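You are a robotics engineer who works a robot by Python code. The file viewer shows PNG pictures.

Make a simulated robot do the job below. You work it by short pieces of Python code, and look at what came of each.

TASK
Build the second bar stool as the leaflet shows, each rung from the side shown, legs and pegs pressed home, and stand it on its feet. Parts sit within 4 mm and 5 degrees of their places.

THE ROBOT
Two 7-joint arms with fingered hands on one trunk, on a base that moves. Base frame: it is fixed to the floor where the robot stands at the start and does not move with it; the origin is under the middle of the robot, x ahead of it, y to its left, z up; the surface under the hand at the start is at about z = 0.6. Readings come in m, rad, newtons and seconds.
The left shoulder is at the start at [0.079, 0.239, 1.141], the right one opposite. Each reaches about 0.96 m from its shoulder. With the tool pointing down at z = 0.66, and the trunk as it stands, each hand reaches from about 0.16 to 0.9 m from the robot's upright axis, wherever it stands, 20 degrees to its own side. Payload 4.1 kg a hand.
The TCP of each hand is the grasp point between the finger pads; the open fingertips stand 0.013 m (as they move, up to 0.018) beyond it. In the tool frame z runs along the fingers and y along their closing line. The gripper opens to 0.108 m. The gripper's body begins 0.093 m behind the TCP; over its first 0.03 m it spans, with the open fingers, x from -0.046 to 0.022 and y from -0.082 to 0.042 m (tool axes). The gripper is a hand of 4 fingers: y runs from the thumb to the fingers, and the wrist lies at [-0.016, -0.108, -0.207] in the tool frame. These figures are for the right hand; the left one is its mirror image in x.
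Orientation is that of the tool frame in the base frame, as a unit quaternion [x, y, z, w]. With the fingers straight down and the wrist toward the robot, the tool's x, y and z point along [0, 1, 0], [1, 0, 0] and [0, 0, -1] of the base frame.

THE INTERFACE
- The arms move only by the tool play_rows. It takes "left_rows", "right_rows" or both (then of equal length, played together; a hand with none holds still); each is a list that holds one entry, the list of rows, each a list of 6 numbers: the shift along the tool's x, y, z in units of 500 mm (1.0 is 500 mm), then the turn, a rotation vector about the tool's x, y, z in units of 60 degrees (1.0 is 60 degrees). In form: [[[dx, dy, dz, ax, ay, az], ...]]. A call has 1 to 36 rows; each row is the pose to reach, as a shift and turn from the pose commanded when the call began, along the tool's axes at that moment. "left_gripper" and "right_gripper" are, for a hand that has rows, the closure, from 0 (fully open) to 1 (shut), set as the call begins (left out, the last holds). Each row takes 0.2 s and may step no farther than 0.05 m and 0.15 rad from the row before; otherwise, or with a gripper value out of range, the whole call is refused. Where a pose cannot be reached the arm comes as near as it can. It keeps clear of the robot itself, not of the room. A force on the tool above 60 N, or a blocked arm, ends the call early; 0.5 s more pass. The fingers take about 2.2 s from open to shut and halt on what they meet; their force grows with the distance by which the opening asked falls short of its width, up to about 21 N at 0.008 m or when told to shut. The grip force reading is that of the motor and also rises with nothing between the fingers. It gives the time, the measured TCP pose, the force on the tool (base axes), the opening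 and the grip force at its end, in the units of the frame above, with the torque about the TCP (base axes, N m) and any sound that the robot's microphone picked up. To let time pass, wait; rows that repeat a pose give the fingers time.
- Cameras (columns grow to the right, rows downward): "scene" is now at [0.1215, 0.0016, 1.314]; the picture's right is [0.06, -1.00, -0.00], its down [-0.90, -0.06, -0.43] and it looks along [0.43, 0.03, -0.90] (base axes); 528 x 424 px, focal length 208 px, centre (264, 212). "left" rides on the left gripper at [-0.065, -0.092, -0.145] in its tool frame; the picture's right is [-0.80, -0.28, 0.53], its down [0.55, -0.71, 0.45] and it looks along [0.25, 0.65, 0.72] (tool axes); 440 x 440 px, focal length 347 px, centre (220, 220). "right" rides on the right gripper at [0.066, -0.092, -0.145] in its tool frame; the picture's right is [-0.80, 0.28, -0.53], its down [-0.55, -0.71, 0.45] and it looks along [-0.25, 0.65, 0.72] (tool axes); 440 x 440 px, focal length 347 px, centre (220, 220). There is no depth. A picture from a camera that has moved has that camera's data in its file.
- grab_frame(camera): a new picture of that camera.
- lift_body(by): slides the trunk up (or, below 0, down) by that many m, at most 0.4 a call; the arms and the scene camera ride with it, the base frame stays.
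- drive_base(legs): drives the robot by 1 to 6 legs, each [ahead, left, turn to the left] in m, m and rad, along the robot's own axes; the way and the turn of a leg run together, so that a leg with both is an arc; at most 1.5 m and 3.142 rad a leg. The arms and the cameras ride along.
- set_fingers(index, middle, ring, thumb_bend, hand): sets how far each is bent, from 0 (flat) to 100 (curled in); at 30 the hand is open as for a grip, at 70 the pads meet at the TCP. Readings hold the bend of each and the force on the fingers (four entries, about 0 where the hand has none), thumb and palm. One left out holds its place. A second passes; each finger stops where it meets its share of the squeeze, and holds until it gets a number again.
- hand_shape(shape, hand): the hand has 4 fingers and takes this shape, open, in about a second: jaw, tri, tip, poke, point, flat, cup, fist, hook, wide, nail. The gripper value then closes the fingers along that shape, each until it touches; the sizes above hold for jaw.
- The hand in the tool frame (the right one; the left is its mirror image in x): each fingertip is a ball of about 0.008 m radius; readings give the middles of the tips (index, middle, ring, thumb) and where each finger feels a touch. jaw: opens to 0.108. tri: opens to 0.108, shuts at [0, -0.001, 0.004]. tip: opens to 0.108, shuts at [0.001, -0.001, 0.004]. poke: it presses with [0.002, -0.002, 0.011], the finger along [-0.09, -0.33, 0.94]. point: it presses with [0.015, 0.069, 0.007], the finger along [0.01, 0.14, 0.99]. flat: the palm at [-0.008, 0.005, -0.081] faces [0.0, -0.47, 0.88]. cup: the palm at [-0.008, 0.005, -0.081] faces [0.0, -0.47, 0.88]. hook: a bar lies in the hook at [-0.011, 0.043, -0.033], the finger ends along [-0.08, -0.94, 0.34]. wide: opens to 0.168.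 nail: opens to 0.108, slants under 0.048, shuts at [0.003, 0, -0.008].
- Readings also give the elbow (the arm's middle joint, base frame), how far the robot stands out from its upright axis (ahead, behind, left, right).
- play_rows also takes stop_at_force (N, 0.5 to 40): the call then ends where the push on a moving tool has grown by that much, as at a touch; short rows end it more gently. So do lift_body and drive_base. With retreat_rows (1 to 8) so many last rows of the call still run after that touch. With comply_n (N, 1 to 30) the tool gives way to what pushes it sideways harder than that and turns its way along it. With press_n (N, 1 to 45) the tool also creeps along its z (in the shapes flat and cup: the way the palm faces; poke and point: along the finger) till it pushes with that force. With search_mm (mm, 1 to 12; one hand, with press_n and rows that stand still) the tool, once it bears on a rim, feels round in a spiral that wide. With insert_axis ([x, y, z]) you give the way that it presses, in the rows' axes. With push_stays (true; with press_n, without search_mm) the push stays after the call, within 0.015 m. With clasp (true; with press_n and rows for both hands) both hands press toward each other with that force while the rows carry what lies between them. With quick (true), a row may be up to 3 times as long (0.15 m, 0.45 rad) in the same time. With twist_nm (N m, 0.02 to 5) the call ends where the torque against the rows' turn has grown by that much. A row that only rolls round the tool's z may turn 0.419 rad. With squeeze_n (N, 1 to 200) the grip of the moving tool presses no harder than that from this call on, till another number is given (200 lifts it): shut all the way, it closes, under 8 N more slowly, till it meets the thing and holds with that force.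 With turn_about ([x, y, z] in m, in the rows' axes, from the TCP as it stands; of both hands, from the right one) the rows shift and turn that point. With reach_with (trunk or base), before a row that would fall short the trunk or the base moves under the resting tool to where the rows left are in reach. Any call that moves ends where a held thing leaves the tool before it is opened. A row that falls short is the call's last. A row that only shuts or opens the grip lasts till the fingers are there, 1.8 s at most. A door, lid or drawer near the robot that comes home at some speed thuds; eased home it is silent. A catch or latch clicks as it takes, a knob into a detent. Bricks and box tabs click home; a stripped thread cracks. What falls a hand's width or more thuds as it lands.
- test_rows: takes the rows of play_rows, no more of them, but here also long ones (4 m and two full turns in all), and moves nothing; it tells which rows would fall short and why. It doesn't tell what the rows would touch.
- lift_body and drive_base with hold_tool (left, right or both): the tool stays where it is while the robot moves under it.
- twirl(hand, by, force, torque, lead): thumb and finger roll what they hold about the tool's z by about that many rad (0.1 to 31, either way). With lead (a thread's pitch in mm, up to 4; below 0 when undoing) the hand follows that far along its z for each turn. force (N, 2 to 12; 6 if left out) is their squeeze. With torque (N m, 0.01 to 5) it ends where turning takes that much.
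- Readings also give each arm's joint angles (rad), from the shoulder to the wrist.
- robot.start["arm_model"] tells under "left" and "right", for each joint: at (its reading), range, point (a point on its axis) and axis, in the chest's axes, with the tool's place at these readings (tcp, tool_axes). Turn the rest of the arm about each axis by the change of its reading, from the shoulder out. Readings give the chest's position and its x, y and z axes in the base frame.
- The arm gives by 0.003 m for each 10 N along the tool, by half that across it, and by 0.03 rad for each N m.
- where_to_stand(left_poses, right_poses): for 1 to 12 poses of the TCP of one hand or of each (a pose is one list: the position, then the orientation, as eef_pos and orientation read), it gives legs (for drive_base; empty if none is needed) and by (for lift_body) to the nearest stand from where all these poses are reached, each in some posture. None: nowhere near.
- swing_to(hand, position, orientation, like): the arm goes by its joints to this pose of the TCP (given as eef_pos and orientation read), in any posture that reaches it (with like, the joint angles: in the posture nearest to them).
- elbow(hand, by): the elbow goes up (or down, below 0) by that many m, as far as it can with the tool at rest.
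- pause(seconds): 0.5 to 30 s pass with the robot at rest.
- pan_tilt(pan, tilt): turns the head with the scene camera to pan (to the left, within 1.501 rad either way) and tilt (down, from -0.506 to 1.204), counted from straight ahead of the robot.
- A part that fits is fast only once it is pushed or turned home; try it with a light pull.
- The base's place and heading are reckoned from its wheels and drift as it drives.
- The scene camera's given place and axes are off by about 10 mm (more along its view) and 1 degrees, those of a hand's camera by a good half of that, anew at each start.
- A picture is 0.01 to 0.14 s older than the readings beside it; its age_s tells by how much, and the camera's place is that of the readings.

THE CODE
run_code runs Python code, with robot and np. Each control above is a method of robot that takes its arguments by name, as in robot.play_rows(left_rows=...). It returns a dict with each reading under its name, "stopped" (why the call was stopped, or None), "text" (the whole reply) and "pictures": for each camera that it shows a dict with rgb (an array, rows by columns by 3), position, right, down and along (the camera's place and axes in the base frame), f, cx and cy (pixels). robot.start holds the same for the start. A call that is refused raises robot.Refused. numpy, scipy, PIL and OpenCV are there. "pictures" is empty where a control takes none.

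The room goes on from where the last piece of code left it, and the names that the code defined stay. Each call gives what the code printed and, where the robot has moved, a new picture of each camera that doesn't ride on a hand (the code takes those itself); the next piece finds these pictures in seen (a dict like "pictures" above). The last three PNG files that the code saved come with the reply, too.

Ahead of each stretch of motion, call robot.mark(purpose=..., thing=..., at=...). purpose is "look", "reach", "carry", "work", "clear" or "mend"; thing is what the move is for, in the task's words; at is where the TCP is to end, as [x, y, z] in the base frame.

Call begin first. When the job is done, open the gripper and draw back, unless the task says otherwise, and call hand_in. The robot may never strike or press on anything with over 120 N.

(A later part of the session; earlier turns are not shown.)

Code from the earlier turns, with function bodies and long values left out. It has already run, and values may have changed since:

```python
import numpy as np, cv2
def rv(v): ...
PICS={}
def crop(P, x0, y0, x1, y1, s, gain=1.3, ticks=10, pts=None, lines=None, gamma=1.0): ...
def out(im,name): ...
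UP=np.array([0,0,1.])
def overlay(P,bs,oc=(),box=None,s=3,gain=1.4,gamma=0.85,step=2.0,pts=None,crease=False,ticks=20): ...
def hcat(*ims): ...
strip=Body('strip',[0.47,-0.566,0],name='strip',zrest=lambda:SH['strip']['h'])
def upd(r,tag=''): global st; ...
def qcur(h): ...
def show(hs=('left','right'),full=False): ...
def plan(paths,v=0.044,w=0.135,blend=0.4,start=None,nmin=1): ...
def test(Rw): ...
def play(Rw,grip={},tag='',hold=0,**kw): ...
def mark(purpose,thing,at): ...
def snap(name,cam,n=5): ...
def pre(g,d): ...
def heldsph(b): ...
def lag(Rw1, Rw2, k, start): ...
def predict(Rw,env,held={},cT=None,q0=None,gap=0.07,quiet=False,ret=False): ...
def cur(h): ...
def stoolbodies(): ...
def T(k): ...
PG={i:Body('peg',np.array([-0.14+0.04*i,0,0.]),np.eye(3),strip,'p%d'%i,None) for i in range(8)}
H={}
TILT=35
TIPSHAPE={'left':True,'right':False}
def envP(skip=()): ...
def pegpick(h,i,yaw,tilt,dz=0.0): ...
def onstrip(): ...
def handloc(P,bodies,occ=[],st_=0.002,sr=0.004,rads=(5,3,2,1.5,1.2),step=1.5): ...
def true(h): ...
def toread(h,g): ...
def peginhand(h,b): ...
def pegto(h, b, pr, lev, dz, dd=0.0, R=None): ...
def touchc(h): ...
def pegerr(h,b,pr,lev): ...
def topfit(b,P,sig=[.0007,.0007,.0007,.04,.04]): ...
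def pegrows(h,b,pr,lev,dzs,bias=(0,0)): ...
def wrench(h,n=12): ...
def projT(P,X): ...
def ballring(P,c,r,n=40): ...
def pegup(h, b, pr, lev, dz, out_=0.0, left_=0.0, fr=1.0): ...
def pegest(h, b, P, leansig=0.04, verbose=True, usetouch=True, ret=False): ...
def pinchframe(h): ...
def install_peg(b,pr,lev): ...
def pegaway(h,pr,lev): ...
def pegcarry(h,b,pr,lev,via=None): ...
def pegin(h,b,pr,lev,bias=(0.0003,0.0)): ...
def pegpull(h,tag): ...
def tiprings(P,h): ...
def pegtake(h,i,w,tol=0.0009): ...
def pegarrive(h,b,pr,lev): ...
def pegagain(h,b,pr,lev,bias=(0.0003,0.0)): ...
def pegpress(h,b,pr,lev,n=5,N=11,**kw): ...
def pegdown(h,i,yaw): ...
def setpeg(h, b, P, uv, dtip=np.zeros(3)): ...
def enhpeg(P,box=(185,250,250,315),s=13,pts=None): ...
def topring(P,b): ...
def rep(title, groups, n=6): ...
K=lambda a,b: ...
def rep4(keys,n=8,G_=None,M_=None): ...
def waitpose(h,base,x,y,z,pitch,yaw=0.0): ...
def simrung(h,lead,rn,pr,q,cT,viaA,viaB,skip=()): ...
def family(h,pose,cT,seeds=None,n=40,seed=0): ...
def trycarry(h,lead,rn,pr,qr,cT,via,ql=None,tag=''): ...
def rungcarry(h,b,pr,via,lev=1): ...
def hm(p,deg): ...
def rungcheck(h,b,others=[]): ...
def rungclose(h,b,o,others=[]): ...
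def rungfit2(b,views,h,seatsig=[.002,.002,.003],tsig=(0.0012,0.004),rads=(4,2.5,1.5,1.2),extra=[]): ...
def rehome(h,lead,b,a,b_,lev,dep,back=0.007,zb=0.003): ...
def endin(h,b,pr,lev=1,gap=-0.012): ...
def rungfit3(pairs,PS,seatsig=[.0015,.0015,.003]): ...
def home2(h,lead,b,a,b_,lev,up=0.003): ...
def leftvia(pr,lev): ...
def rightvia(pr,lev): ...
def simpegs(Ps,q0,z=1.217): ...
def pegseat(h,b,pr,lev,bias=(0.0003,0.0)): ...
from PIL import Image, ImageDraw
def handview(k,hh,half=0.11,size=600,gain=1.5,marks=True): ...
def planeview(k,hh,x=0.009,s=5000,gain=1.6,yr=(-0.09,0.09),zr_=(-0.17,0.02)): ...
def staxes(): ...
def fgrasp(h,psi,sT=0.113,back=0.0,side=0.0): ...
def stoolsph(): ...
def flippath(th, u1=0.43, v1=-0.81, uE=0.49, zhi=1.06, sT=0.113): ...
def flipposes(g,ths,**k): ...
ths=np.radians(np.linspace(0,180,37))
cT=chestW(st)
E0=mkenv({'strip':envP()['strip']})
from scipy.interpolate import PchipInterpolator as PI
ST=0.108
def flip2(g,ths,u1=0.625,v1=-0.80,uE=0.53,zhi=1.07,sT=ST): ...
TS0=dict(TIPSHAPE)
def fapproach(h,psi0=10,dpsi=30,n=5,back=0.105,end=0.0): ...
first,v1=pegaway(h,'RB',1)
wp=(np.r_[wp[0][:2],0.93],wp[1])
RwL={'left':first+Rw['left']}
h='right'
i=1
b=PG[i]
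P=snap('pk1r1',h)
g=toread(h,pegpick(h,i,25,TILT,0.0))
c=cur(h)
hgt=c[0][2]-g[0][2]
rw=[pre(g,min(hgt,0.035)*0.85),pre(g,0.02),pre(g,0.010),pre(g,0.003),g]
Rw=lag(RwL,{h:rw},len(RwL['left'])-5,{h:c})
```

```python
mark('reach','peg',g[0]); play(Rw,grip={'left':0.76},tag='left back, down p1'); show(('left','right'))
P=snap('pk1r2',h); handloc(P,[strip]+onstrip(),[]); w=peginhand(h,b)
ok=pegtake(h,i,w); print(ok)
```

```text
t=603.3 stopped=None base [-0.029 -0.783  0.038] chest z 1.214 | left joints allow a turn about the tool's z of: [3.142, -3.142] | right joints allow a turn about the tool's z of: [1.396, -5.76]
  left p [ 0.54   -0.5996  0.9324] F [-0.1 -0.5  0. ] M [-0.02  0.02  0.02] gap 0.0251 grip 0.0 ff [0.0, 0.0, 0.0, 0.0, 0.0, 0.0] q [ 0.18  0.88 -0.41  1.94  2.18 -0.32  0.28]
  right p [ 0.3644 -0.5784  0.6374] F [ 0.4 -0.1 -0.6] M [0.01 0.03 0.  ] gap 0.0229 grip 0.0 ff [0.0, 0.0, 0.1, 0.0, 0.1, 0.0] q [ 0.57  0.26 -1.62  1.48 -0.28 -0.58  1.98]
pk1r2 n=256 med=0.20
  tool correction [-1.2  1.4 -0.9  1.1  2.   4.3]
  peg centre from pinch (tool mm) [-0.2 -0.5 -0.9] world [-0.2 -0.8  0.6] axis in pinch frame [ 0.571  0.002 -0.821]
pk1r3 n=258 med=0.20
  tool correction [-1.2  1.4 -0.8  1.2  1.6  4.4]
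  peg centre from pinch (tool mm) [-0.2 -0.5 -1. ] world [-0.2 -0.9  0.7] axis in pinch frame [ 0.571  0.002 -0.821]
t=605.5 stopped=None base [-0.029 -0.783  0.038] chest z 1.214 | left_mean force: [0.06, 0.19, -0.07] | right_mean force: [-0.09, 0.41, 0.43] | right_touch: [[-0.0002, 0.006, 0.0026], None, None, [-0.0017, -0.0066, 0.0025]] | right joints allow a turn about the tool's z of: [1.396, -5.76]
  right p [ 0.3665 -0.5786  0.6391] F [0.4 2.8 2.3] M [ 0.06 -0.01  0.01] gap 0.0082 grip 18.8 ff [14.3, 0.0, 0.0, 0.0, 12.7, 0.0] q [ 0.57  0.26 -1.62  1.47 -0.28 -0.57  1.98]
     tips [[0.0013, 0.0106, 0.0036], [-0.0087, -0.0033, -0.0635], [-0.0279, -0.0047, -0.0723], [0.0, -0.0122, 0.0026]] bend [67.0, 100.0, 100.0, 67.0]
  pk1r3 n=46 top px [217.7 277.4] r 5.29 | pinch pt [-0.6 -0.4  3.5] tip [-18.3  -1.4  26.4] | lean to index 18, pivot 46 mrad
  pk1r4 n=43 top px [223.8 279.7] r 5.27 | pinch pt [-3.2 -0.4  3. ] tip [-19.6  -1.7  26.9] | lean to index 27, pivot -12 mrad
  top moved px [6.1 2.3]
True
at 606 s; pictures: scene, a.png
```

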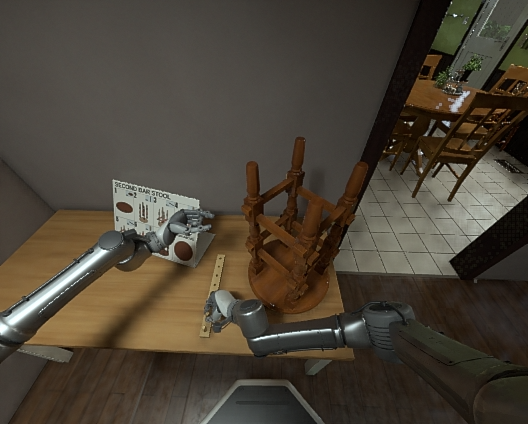

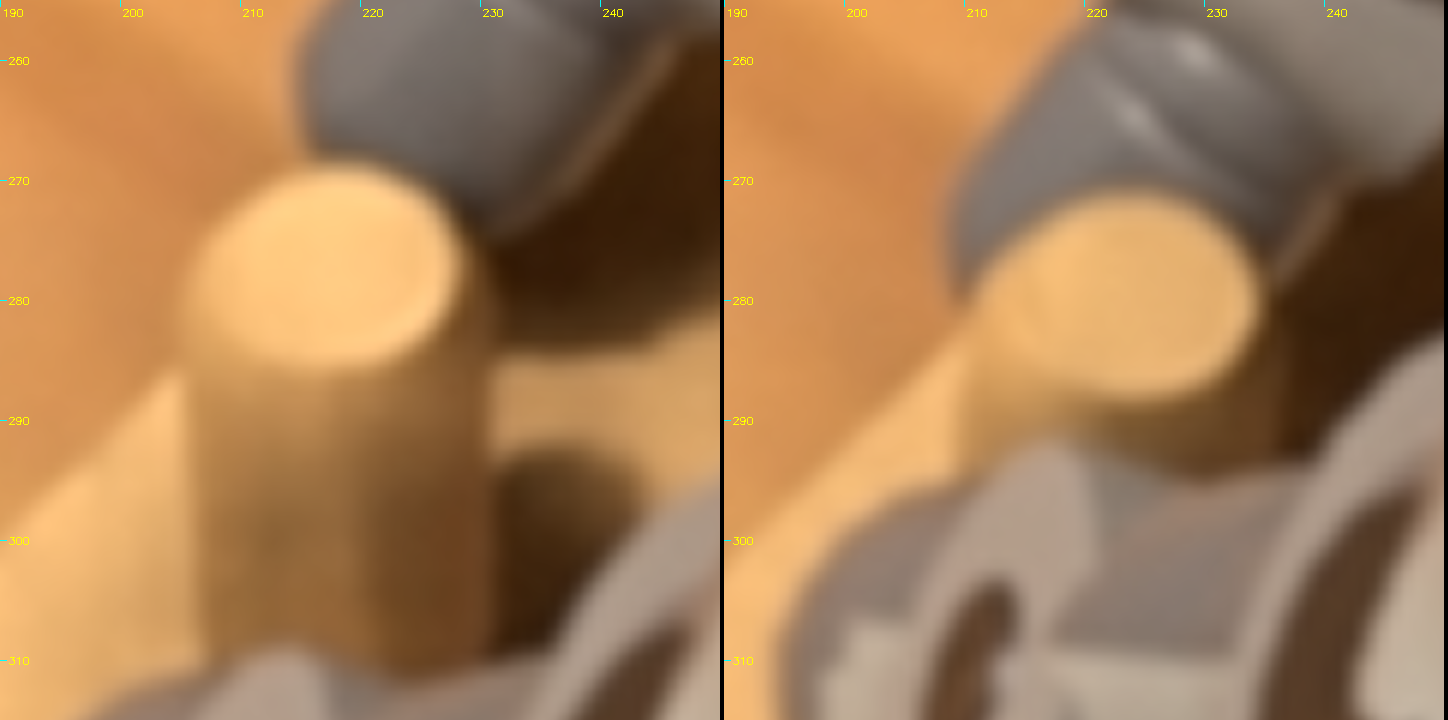

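```python
ks=[k for k in PICS if (k.startswith('pk') or k.startswith('in')) and PICS[k].get('cam',PICS[k].get('camera',''))=='right']
print(PICS['pk1r4'].keys()); print(ks)
r_=robot.pause(seconds=0.5); upd(r_,'settle'); show(('right',),True)
P5=snap('pk1r5','right'); handloc(P5,[strip]+onstrip(),[])
ks=[k for k in ks if k[-1] in '34a']+['pk1r5']
ims=[]
for k in ks:
    im=np.array(crop(PICS[k],185,245,255,325,5,gain=1.3)); I=Image.fromarray(im); ImageDraw.Draw(I).text((100,20),k,fill='lime'); ims.append(np.array(I))
    s_=PICS[k]['state']; print(k,s_['right_finger_gap'],s_['right_finger forces'],s_.get('right_touch'))
while len(ims)%5: ims.append(ims[0]*0)
Image.fromarray(np.vstack([np.hstack(ims[j:j+5]) for j in range(0,len(ims),5)])).save('a.png')
```

```text
dict_keys(['position', 'right', 'down', 'along', 'f', 'cx', 'cy', 'age_s', 'rgb', 'rgbf', 'cam', 'name', 'station', 'state', 'rs'])
['pk4R', 'pk4R3', 'pk4R4', 'in4R', 'pk3R', 'pk3r2', 'pk3r3', 'pk3r4', 'inp3a', 'inp3b', 'inp3c', 'pk2R', 'pk2r2', 'pk2r3', 'pk2r4', 'pk2r5', 'inp2a', 'inp2a2', 'inp2b', 'inp2c', 'pk1r1', 'pk1r2', 'pk1r3', 'pk1r4']
t=606.0 stopped=None base [-0.029 -0.783  0.038] chest z 1.214 | left_mean force: [-0.12, 0.02, 0.15] | right_mean force: [-1.46, 1.99, 2.12] | right_touch: [[0.0, 0.0068, 0.0025], None, None, [-0.0006, -0.0064, 0.002]]
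  right p [ 0.3663 -0.5786  0.6389] F [-0.4  2.4  2.6] M [ 0.05 -0.03 -0.03] gap 0.0077 grip 19.5 ff [19.0, 0.0, 0.0, 0.0, 18.3, 0.0] q [ 0.57  0.26 -1.62  1.47 -0.28 -0.57  1.98]
     tips [[0.0013, 0.0106, 0.0036], [-0.0087, -0.0033, -0.0635], [-0.0279, -0.0047, -0.0723], [0.0005, -0.0125, 0.0029]] bend [67.0, 100.0, 100.0, 67.0]
pk1r5 n=226 med=0.15
  tool correction [-0.5  0.3  0.3  0.3  1.9  3.3]
pk4R3 0.1041 [0.0, 0.1, 0.0, 0.0, 0.0, 0.1] None
pk4R4 0.1041 [0.0, 0.0, 0.1, 0.1, 0.0, 0.0] None
pk3r3 0.026 [0.0, 0.1, 0.0, 0.0, 0.0, 0.0] None
pk3r4 0.0112 [17.0, 0.0, 0.0, 0.2, 16.5, 0.0] [[0.0004, 0.0076, 0.0026], None, None, [0.0008, -0.0059, 0.0031]]
inp3a 0.0111 [18.4, 0.1, 0.1, 0.0, 18.5, 0.0] [[0.0024, 0.008, 0.0029], None, None, [0.002, -0.0058, 0.0033]]
pk2r3 0.0227 [0.0, 0.1, 0.0, 0.0, 0.1, 0.0] None
pk2r4 0.0082 [14.6, 0.0, 0.0, 0.0, 15.6, 0.0] [[0.0029, 0.0058, 0.0047], None, None, [0.0011, -0.0077, 0.0032]]
inp2a 0.0069 [18.3, 0.0, 0.0, 0.0, 18.2, 0.0] [[0.0013, 0.0074, 0.0033], None, None, [0.001, -0.0069, 0.0031]]
pk1r3 0.0229 [0.0, 0.0, 0.1, 0.0, 0.1, 0.0] None
pk1r4 0.0082 [14.3, 0.0, 0.0, 0.0, 12.7, 0.0] [[-0.0002, 0.006, 0.0026], None, None, [-0.0017, -0.0066, 0.0025]]
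pk1r5 0.0077 [19.0, 0.0, 0.0, 0.0, 18.3, 0.0] [[0.0, 0.0068, 0.0025], None, None, [-0.0006, -0.0064, 0.002]]
at 606 s; pictures: scene, a.png
```

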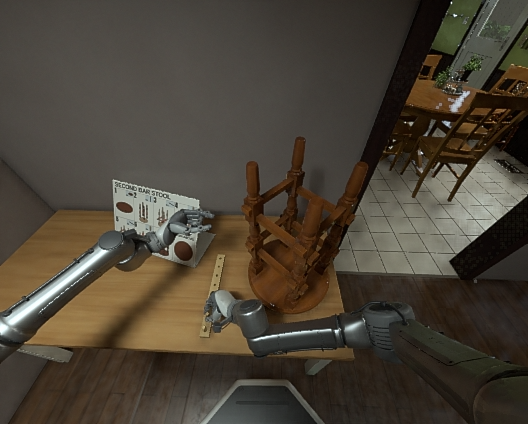

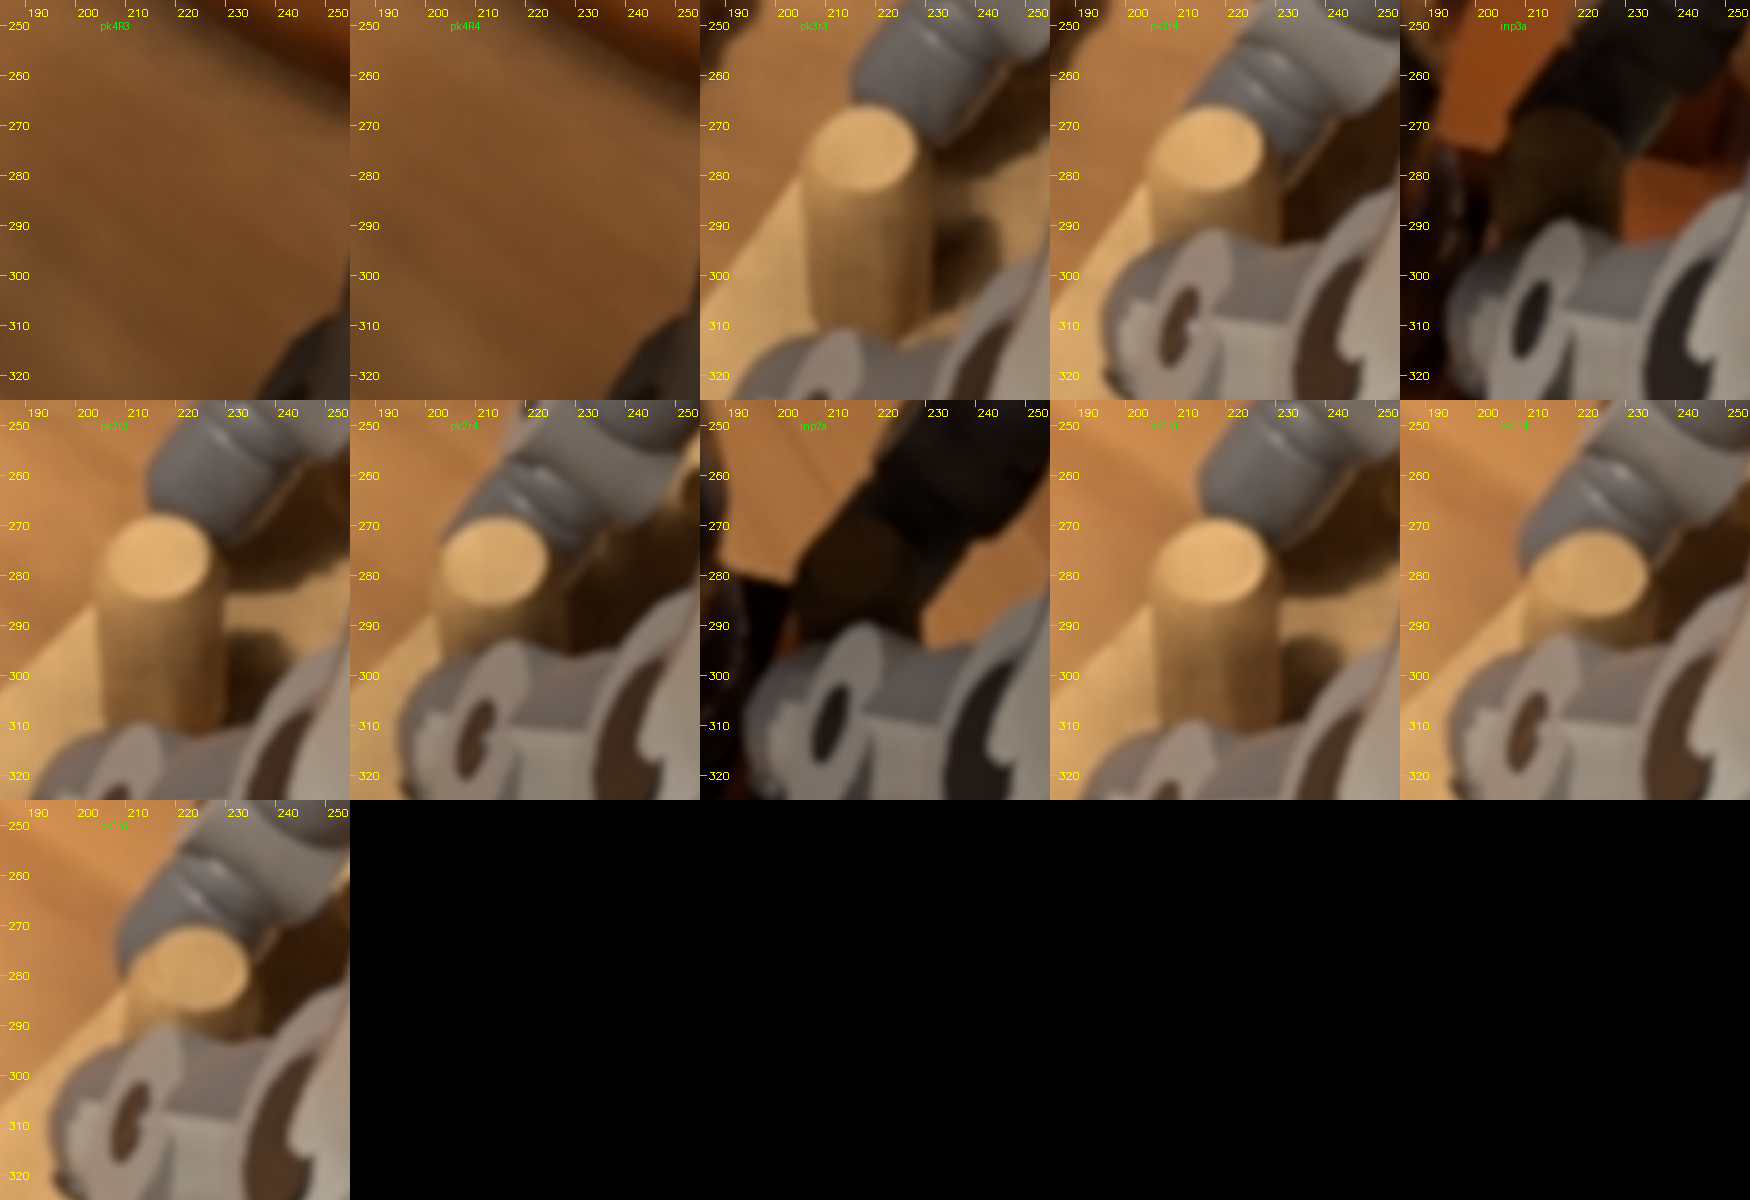

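```python
h='right'; i=1; b=PG[1]
# back on the strip in the model
print(PG[0].t,PG[0].R.round(2),PG[0].zrest, PG[0].parent is strip)
b.parent=strip; b.R=PG[0].R.copy(); d0=PG[0].t.copy(); b.zrest=PG[0].zrest
ex=strip.pose()[1].T@np.array([1.0,0,0]); ax=np.argmax(np.abs(ex)); d0[ax]+=0.04*np.sign(ex[ax]); b.t=d0; H.pop(h,None)
print(b.pose()[0],PG[0].pose()[0])
c=cur(h); mark('mend','peg gripped anew',c[0])
play({h:[c]},grip={h:0.80},tag='open p1'); show((h,),True)
P=snap('pk1r6',h); handloc(P,[strip]+onstrip(),[]); w=peginhand(h,b)
out(hcat(crop(PICS['pk1r3'],190,255,250,315,12,gain=1.3),overlay(P,[strip]+onstrip(),box=(190,255,250,315),s=12,step=2,gain=1.3)),'a.png')
```

```text
[-0.14  0.    0.  ] [[1. 0. 0.]
 [0. 1. 0.]
 [0. 0. 1.]] None True
[ 0.3658 -0.5771  0.6168] [ 0.3258 -0.5771  0.6168]
t=607.5 stopped=None base [-0.029 -0.783  0.038] chest z 1.214 | left_mean force: [0.03, 0.18, -0.14] | right_mean force: [-0.66, 0.61, 0.9] | right joints allow a turn about the tool's z of: [1.396, -5.76]
  right p [ 0.3661 -0.5787  0.6378] F [ 0.4 -0.2  0.9] M [ 0.02 -0.02  0.01] gap 0.0229 grip 0.0 ff [0.0, 0.1, 0.1, 0.0, 0.0, 0.0] q [ 0.57  0.26 -1.62  1.47 -0.28 -0.57  1.98]
     tips [[0.0001, 0.0191, 0.005], [-0.0092, -0.005, -0.0522], [-0.0266, -0.0069, -0.0602], [-0.0012, -0.0198, 0.0024]] bend [61.0, 94.0, 95.0, 61.0]
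pk1r6 n=255 med=0.19
  tool correction [-0.8  1.2 -0.7 -0.3  2.8  5.1]
  peg centre from pinch (tool mm) [-0.1 -1.6 -0.3] world [-1.4 -0.9  0.2] axis in pinch frame [ 0.572  0.003 -0.82 ]
at 608 s; pictures: scene, a.png
```

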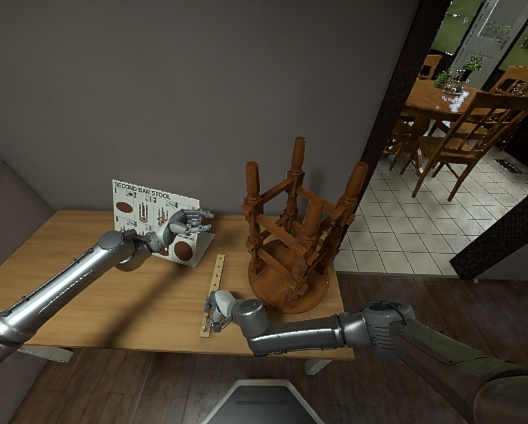

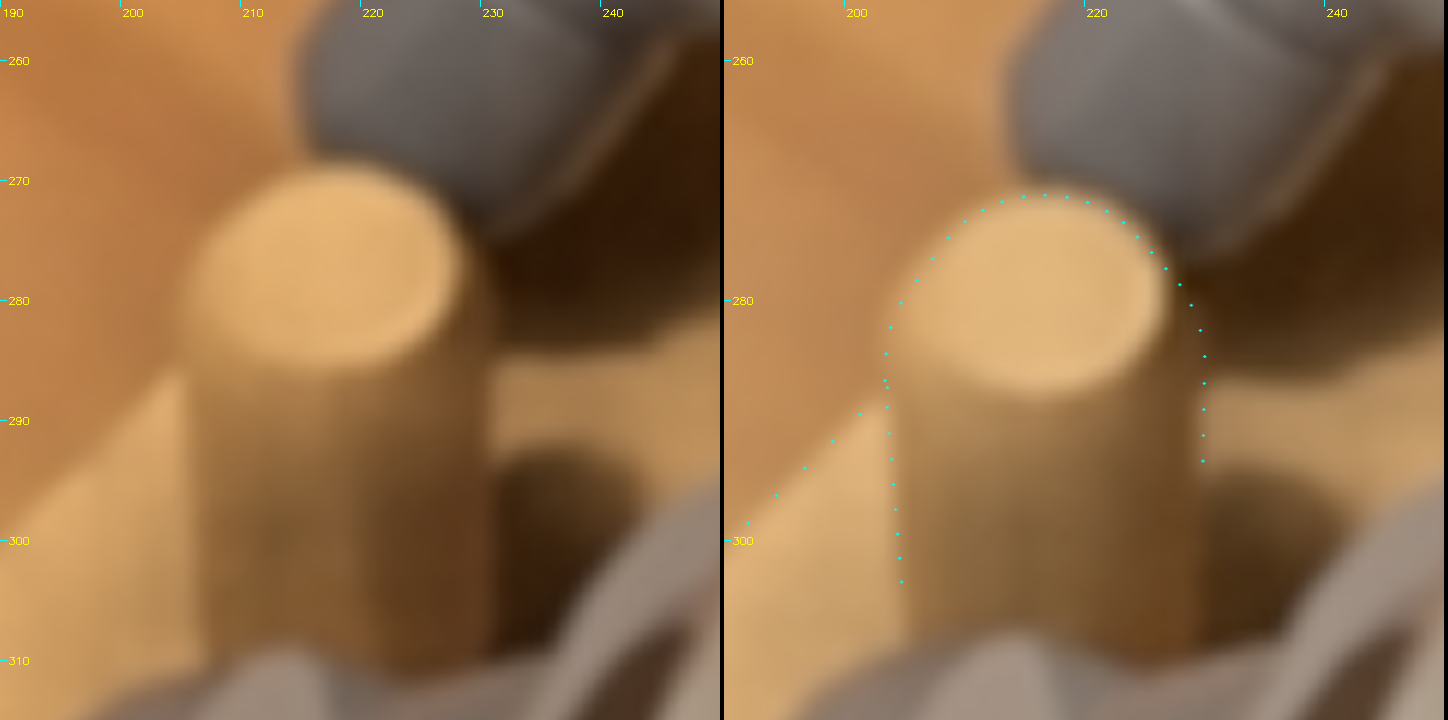

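```python
c=cur(h); mark('mend','peg gripped anew',c[0])
play({h:[(c[0]+np.array([-0.0013,-0.0014,0.0002]),c[1])]},tag='centre p1'); show((h,))
P=snap('pk1r7',h); handloc(P,[strip]+onstrip(),[]); w=peginhand(h,b)
tp,tR=true(h); p_,R_=b.pose(); bb=b.copy(); bb.t,bb.R,bb.parent=tR.T@(p_-tp),tR.T@R_,h
u=pegest(h,bb,P,0.03,ret=True).mean(0); print(u,'normalised col',u[0]+(u[1]-275)*0.39)
```

```text
t=608.1 stopped=None base [-0.029 -0.783  0.038] chest z 1.214 | right joints allow a turn about the tool's z of: [1.571, -5.76]
  right p [ 0.3664 -0.5794  0.6379] F [0.9 0.1 0.4] M [ 0.02 -0.04 -0.03] gap 0.0229 grip 0.1 ff [0.0, 0.0, 0.0, 0.1, 0.0, 0.1] q [ 0.57  0.26 -1.62  1.48 -0.28 -0.58  1.98]
pk1r7 n=257 med=0.19
  tool correction [-0.9  0.4 -0.9 -0.1  4.   5. ]
  peg centre from pinch (tool mm) [ 0.6 -0.8  0.4] world [-1.1  0.4 -0. ] axis in pinch frame [ 0.571  0.004 -0.821]
  pk1r7 n=48 top px [214.6 278. ] r 5.26 | pinch pt [ 0.2 -1.   5.1] tip [-17.4  -2.6  28.1] | lean to index 41, pivot 42 mrad
[214.6216 278.0159] normalised col 215.7977888396205
at 608 s; pictures: scene
```

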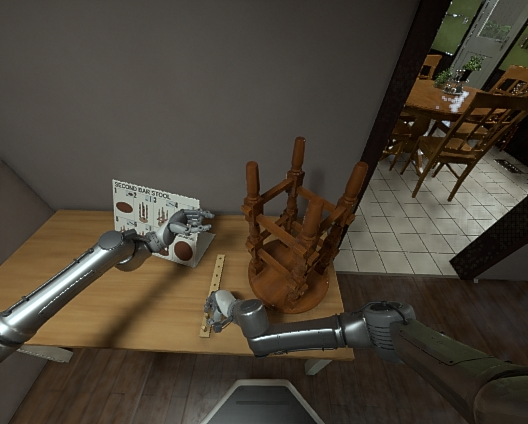

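```python
ok=pegtake(h,i,np.zeros(3)); print(ok)
```

```text
pk1r3 n=259 med=0.17
  tool correction [-0.9  0.4 -0.9 -0.3  4.1  4.8]
  peg centre from pinch (tool mm) [ 0.6 -0.8  0.5] world [-1.1  0.4 -0.1] axis in pinch frame [ 0.571  0.004 -0.821]
t=609.2 stopped=None base [-0.029 -0.783  0.038] chest z 1.214 | left_mean force: [-0.07, -0.1, -0.21] | right_mean force: [0.15, 0.23, 0.15] | right_touch: [[0.0023, 0.0055, 0.0053], None, None, [0.0018, -0.0089, 0.0027]] | right joints allow a turn about the tool's z of: [1.571, -5.76]
  right p [ 0.3664 -0.5799  0.6378] F [0.2 0.6 0.6] M [-0.   -0.03  0.02] gap 0.0107 grip 19.9 ff [13.3, 0.0, 0.0, 0.0, 12.7, 0.0] q [ 0.57  0.26 -1.62  1.48 -0.28 -0.58  1.98]
     tips [[0.0008, 0.0104, 0.0037], [-0.0091, -0.0034, -0.0526], [-0.0265, -0.0073, -0.0621], [0.0007, -0.0138, 0.0027]] bend [68.0, 94.0, 96.0, 65.0]
  pk1r3 n=48 top px [214.6 278. ] r 5.27 | pinch pt [ 0.2 -1.   5.1] tip [-17.5  -2.6  28.1] | lean to index 41, pivot 44 mrad
  pk1r4 n=48 top px [210.  281.1] r 5.22 | pinch pt [ 1.4 -1.9  6.7] tip [-16.2  -1.   29.7] | lean to index -46, pivot 43 mrad
  top moved px [-4.6  3.1]
True
at 609 s; pictures: scene, a.png
```

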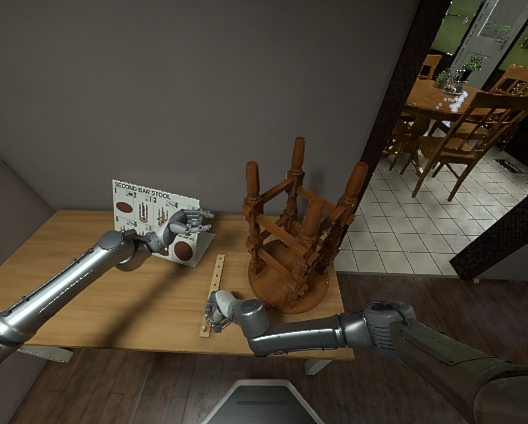

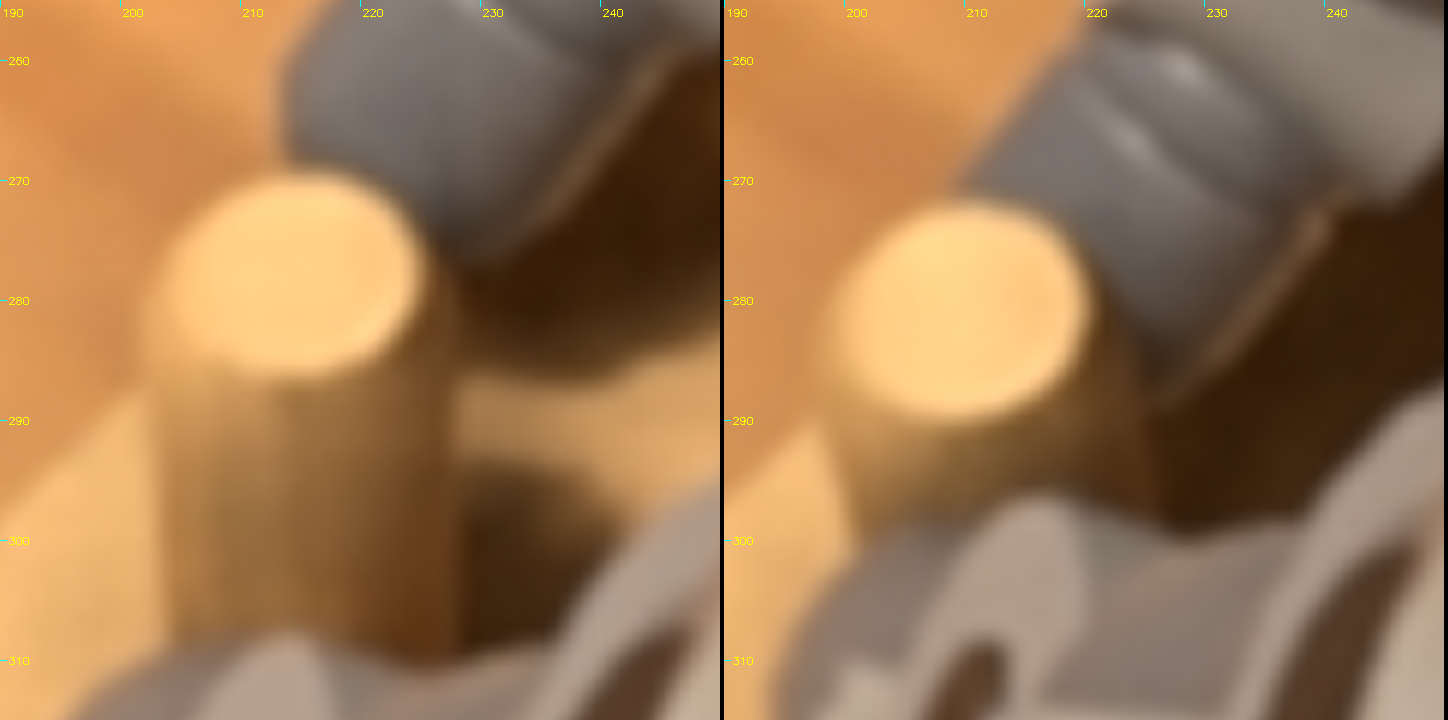

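```python
setpeg(h,b,PICS['pk1r4'],(210.0,281.1),np.array([0.0003,-0.0002,0.0002])); H[h]=heldsph(b)
c=cur(h); mark('carry','peg to the upper rung',pegto(h,b,'FR',1,0.024,0.005)[0])
play({h:[pre(c,0.003),pre(c,0.008)]},tag='lift p1'); show((h,),True)
P=snap('pk1r8',h); u=pegest(h,b,P,0.03,ret=True)
out(hcat(crop(PICS['pk1r4'],190,255,250,315,12,gain=1.3),overlay(P,[b],box=(190,255,250,315),s=12,step=2,gain=1.3)),'a.png')
```

```text
t=610.1 stopped=None base [-0.029 -0.783  0.038] chest z 1.215 | right_touch: [[0.0016, 0.0049, 0.0062], None, None, [0.0022, -0.0079, 0.0036]] | right joints allow a turn about the tool's z of: [1.571, -5.76]
  right p [ 0.3656 -0.5808  0.647 ] F [ 1.7  0.2 -0.8] M [ 0.01 -0.05 -0.05] gap 0.0094 grip 20.1 ff [18.8, 0.0, 0.0, 0.0, 17.2, 0.0] q [ 0.59  0.27 -1.63  1.51 -0.27 -0.6   2.  ]
     tips [[0.0021, 0.0102, 0.0041], [-0.0086, -0.0031, -0.0622], [-0.027, -0.0059, -0.0708], [0.0004, -0.0136, 0.0023]] bend [68.0, 100.0, 100.0, 64.0]
  pk1r8 n=48 top px [209.1 279.8] r 5.20 | pinch pt [ 2.2 -1.7  5.8] tip [-16.   -0.2  28.3] | lean to index -67, pivot 69 mrad
at 610 s; pictures: scene, a.png
```

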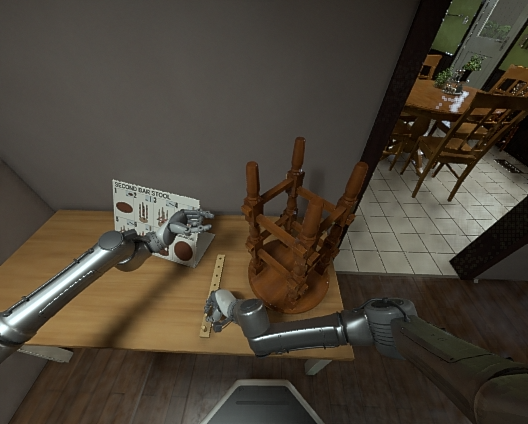

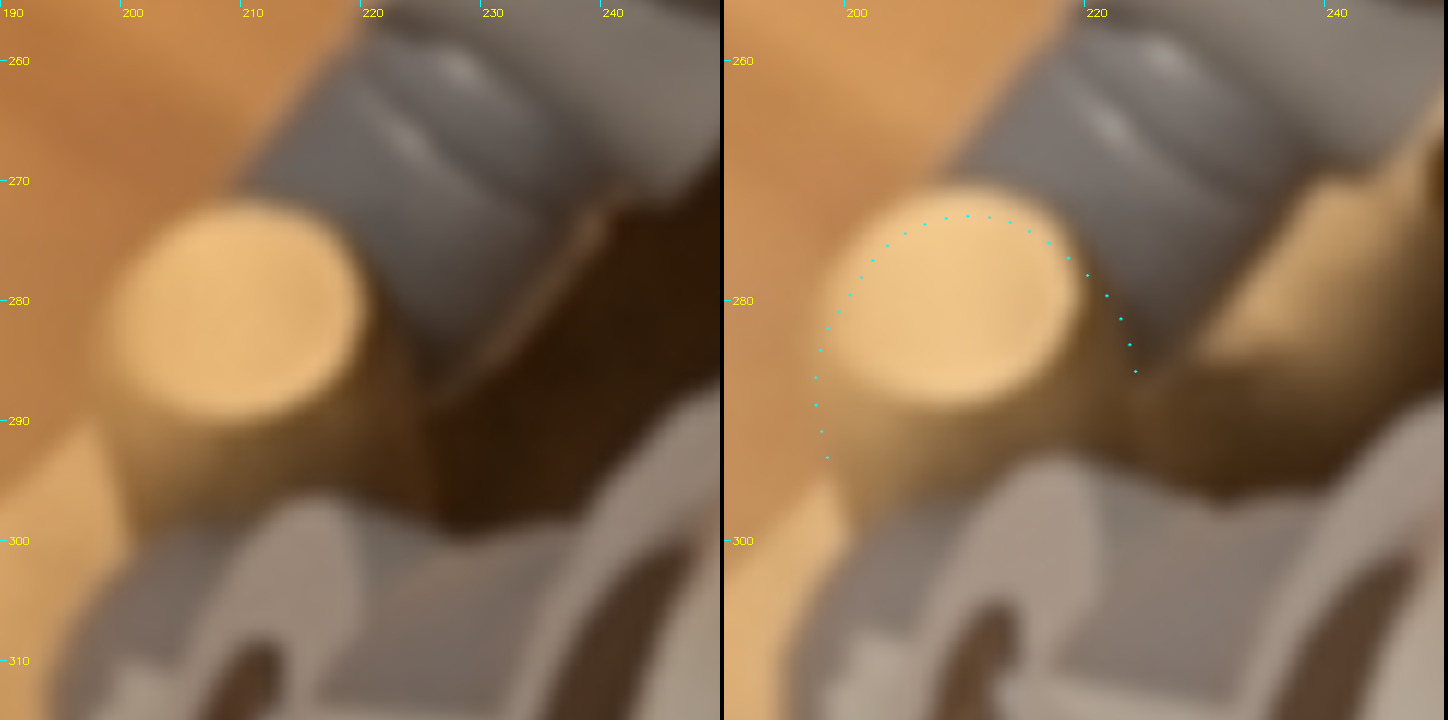

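```python
c=cur(h); play({h:[pre(c,0.005),pre(c,0.013),pre(c,0.024)]},tag='lift p1'); show((h,),True)
P=snap('pk1r9',h); u=pegest(h,b,P,0.04,ret=True)
out(hcat(crop(P,185,255,250,325,11,gain=1.3),overlay(P,[b],box=(185,255,250,325),s=11,step=2,gain=1.3)),'a.png')
```

```text
t=611.2 stopped=None base [-0.029 -0.783  0.038] chest z 1.215 | right_touch: [[0.0024, 0.005, 0.0047], None, None, [0.002, -0.0081, 0.0028]] | right joints allow a turn about the tool's z of: [1.571, -5.76]
  right p [ 0.3649 -0.5806  0.6685] F [-0.1 -0.9  0. ] M [ 0.03  0.01 -0.02] gap 0.0086 grip 20.0 ff [18.0, 0.0, 0.0, 0.0, 18.0, 0.1] q [ 0.62  0.29 -1.64  1.59 -0.22 -0.66  1.98]
     tips [[0.0021, 0.0102, 0.0041], [-0.0086, -0.0031, -0.0637], [-0.027, -0.0049, -0.0715], [0.0004, -0.0136, 0.0023]] bend [68.0, 100.0, 100.0, 65.0]
  pk1r9 n=48 top px [209.1 279.6] r 5.23 | pinch pt [ 1.9 -1.8  5.8] tip [-16.8  -1.1  28. ] | lean to index -40, pivot 91 mrad
at 611 s; pictures: scene, a.png
```

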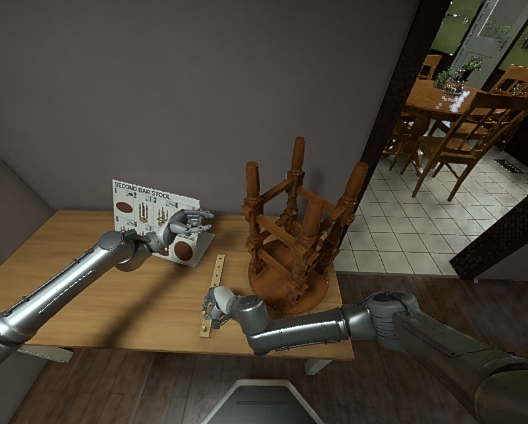

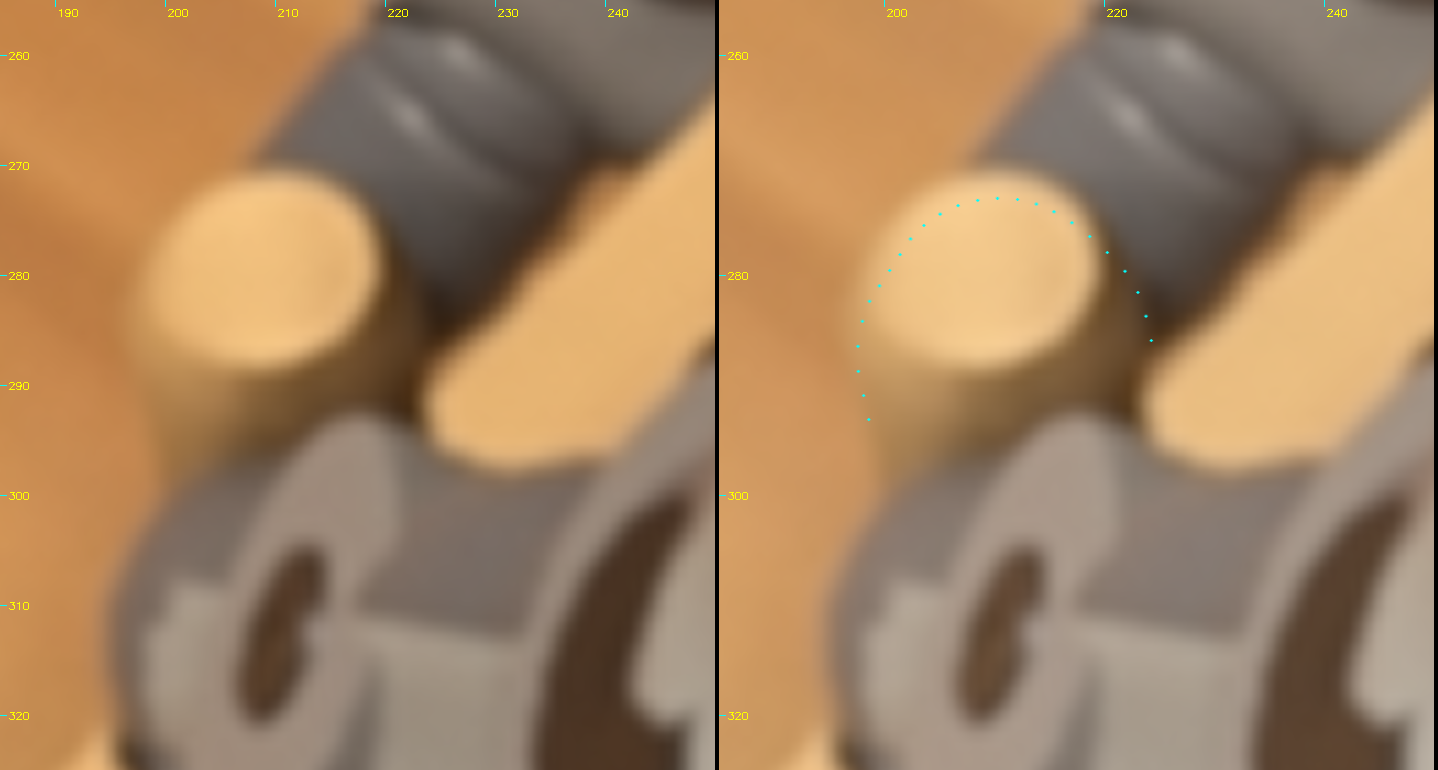

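```python
setpeg(h,b,P,(209.1,279.7),np.zeros(3)); H[h]=heldsph(b); print('tip',((b.t-b.R[:,2]*0.012)*1000).round(1))
pr='FR'; lev=1; c=cur(h)
def pegto2(h,b,pr,lev,dz,dd,fr=0.6):
    p,R=pegto(h,b,pr,lev,dz,dd); D=rv(np.cross(R@b.R[:,2],UP)*fr); return pegto(h,b,pr,lev,dz,dd,R=D@R)
Rw=plan({h:[pre(c,0.02)]+rightvia(pr,1)+[pegto2(h,b,pr,lev,0.034,0.024),pegto2(h,b,pr,lev,0.024,0.005)]})
predict(Rw,envP((i,)),H,gap=0.012); ok=test(Rw)
```

```text
tip [-15.7  -0.9  29.5]
  right rows 23 err 0.000/0.00 margin 0.31 qend [ 1.14  1.28 -1.29  1.36 -0.6   1.09  2.57] FL:palm@6=0.037 FR:held@22=0.007 FR0:palm@5=0.034 FL0:fing@7=0.036 FR1:held@22=0.009 RB1:held@22=0.050 strip:fing@0=0.058 p0:held@0=0.027 body:wr@3=0.058
  test: every row is in reach
at 611 s; pictures: scene
```

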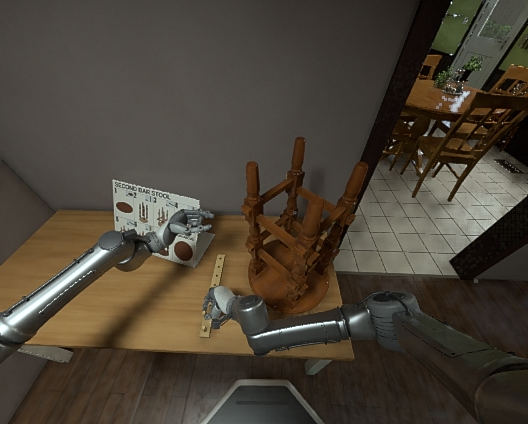

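```python
mark('carry','peg to the upper rung',Rw[h][-1][0]); play(Rw,tag='carry p1'); show((h,))
P=pegarrive(h,b,pr,lev)
```

```text
t=617.0 stopped=None base [-0.029 -0.783  0.038] chest z 1.211 | right_touch: [[0.0022, 0.0056, 0.0052], None, None, [0.0017, -0.0076, 0.0035]] | right joints allow a turn about the tool's z of: [0.349, -1.222]
  right p [ 0.5922 -1.0257  1.05  ] F [-0.2  0.3 -0.4] M [ 0.03 -0.   -0.01] gap 0.008 grip 20.3 ff [17.2, 0.1, 0.0, 0.2, 17.1, 0.0] q [ 1.17  1.29 -1.32  1.38 -0.58  1.08  2.57]
inp1a n=2519 med=0.41
  tool correction [ 0.8  0.5 -0.5  0.9 -0.5  2.1]
  inp1a n=24 top px [208.9 278.5] r 5.06 | pinch pt [ 2.5 -1.2  6.3] tip [-15.4  -0.5  29.1] | lean to index -40, pivot 55 mrad
  top moved px since the pick [-0.2 -1.2]
  pin tip from hole: out 6.9 left 1.4 | head base up 25.3 mm | lean out -19 left -15 mrad
at 617 s; pictures: scene, a.png
```

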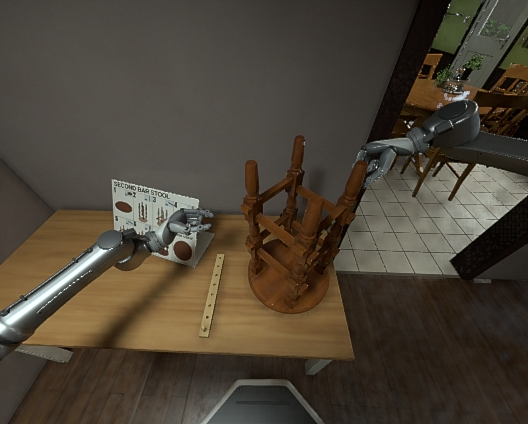

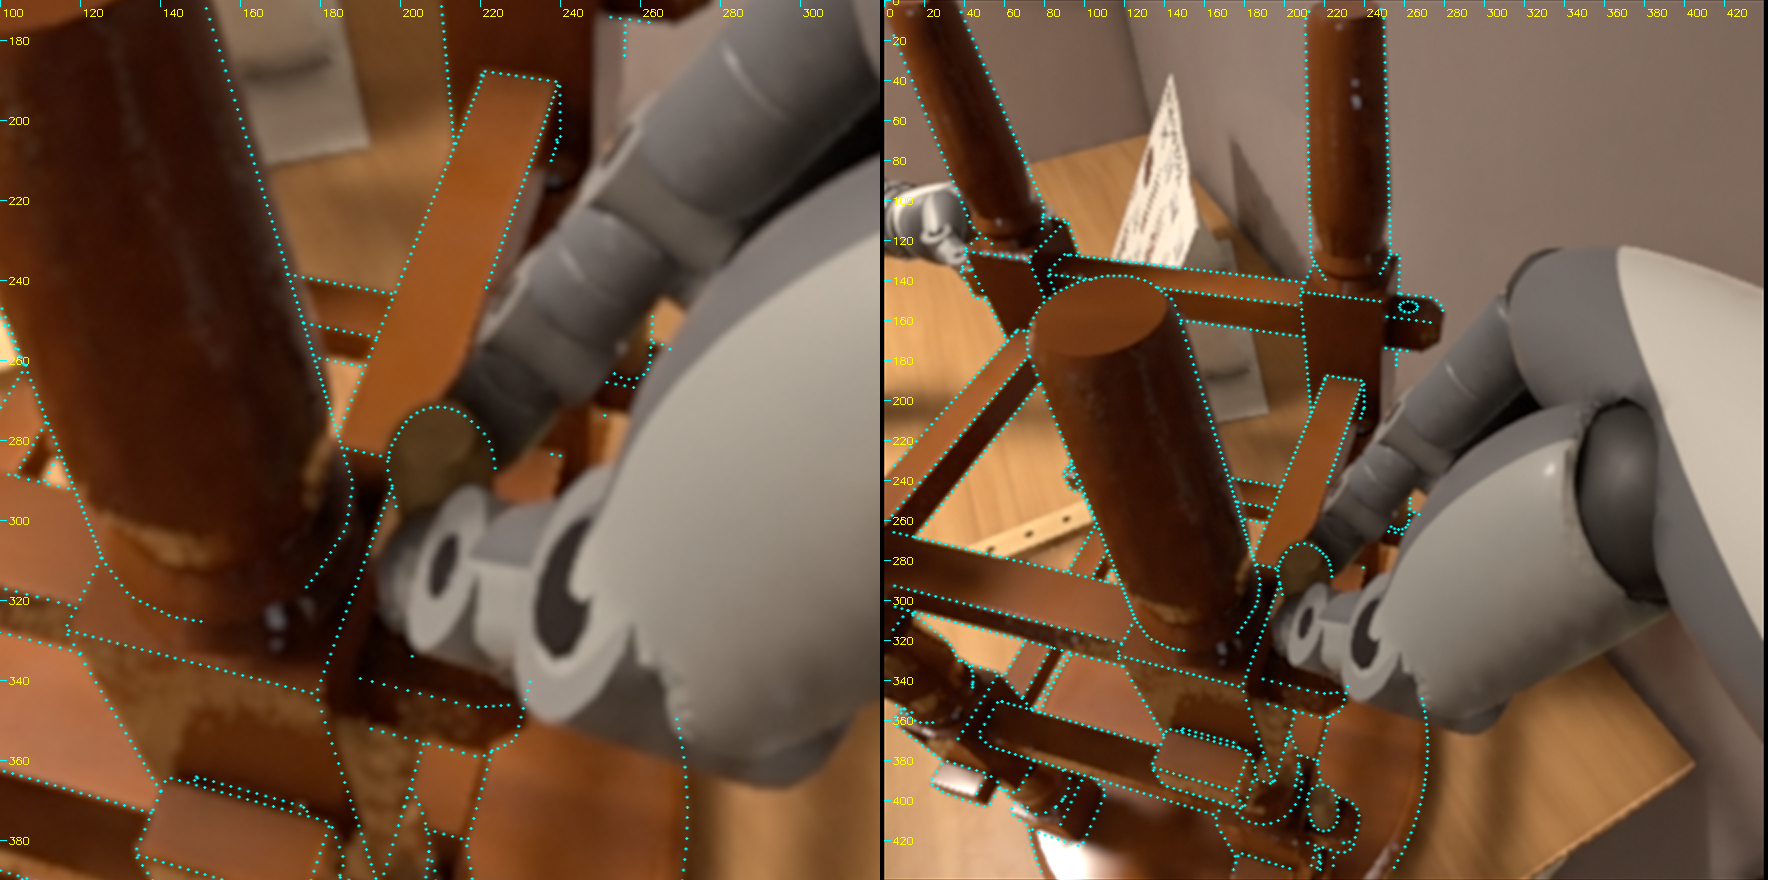

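```python
sn,P=pegseat(h,b,pr,lev); print(sn)
out(overlay(P,stoolbodies()+[b],box=(100,170,320,390),s=4,crease=True,step=2,gain=1.8),'a.png')
```

```text
pin tip from hole: out 6.9 left 1.4 | head base up 25.3 mm | lean out -19 left -15 mrad
  right rows 6 err 0.000/0.00 margin 0.43 qend [ 1.15  1.28 -1.34  1.38 -0.57  1.06  2.55] FR:fing@5=0.006 FR1:fing@5=0.015 RB1:fing@5=0.054
t=619.0 stopped=stopped in row 6 (right hand): the force on the tool changed by as much as was asked; the commanded pose now lies on the row's line, as far along as the tool got base [-0.029 -0.783  0.038] chest z 1.211 | right_touch: [[0.0018, 0.0062, 0.0056], None, None, [0.0026, -0.007, 0.0037]] | right joints allow a turn about the tool's z of: [0.349, -1.396] | stopped in row 6 (right hand): the force on the tool changed by as much as was asked; the commanded pose now lies on the row's line, as far along as the tool got
  right p [ 0.5868 -1.0231  1.0377] F [-0.4 -0.3  1.9] M [-0.03  0.01 -0.01] gap 0.008 grip 19.6 ff [17.6, 0.0, 0.0, 0.0, 17.5, 0.0] q [ 1.15  1.29 -1.33  1.4  -0.58  1.06  2.57]
inp1b n=2501 med=0.43
  tool correction [1.3 0.6 0.5 1.  1.  2.7]
  inp1b n=24 top px [209.  277.6] r 4.91 | pinch pt [ 2.6 -0.6  6.4] tip [-15.3   0.1  29.2] | lean to index -43, pivot 54 mrad
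  pin tip from hole: out -0.1 left -0.7 | head base up 12.6 mm | lean out -9 left -5 mrad
  pin tip from hole: out -0.1 left -0.7 | head base up 12.6 mm | lean out -9 left -5 mrad
t=624.3 stopped=stopped in row 5 (right hand): it sank and bears again, or is held from two sides; the commanded pose is now the measured one base [-0.029 -0.783  0.038] chest z 1.211 | left_mean force: [0.05, 0.0, -0.01] | right_mean force: [0.48, 0.16, 5.01] | right_touch: [[0.0021, 0.0058, 0.0048], None, None, [0.0016, -0.0066, 0.0035]] | right joints allow a turn about the tool's z of: [0.349, -1.222] | the right tool went since the first touch: [0.002, 0.0014, -0.0136] | heard: snap | stopped in row 5 (right hand): it sank and bears again, or is held from two sides; the commanded pose is now the measured one
  right p [ 0.5877 -1.021   1.0225] F [0.  0.  2.1] M [ 0.02 -0.01 -0.01] gap 0.0078 grip 21.3 ff [18.4, 0.0, 0.1, 0.1, 18.7, 0.0] q [ 1.12  1.26 -1.32  1.37 -0.56  1.06  2.54]
  moved [ 0.0009  0.0021 -0.0152]
inp1c n=2532 med=0.42
  tool correction [ 0.3  0.2 -1.6  0.8  0.6  3.1]
  inp1c n=27 top px [208.2 276.8] r 5.05 | pinch pt [ 3.2 -0.7  6.1] tip [-14.7  -0.1  28.9] | lean to index -38, pivot 55 mrad
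  pin tip from hole: out 0.3 left 1.5 | head base up -1.4 mm | lean out 17 left -17 mrad
True
at 624 s; pictures: scene, a.png
```

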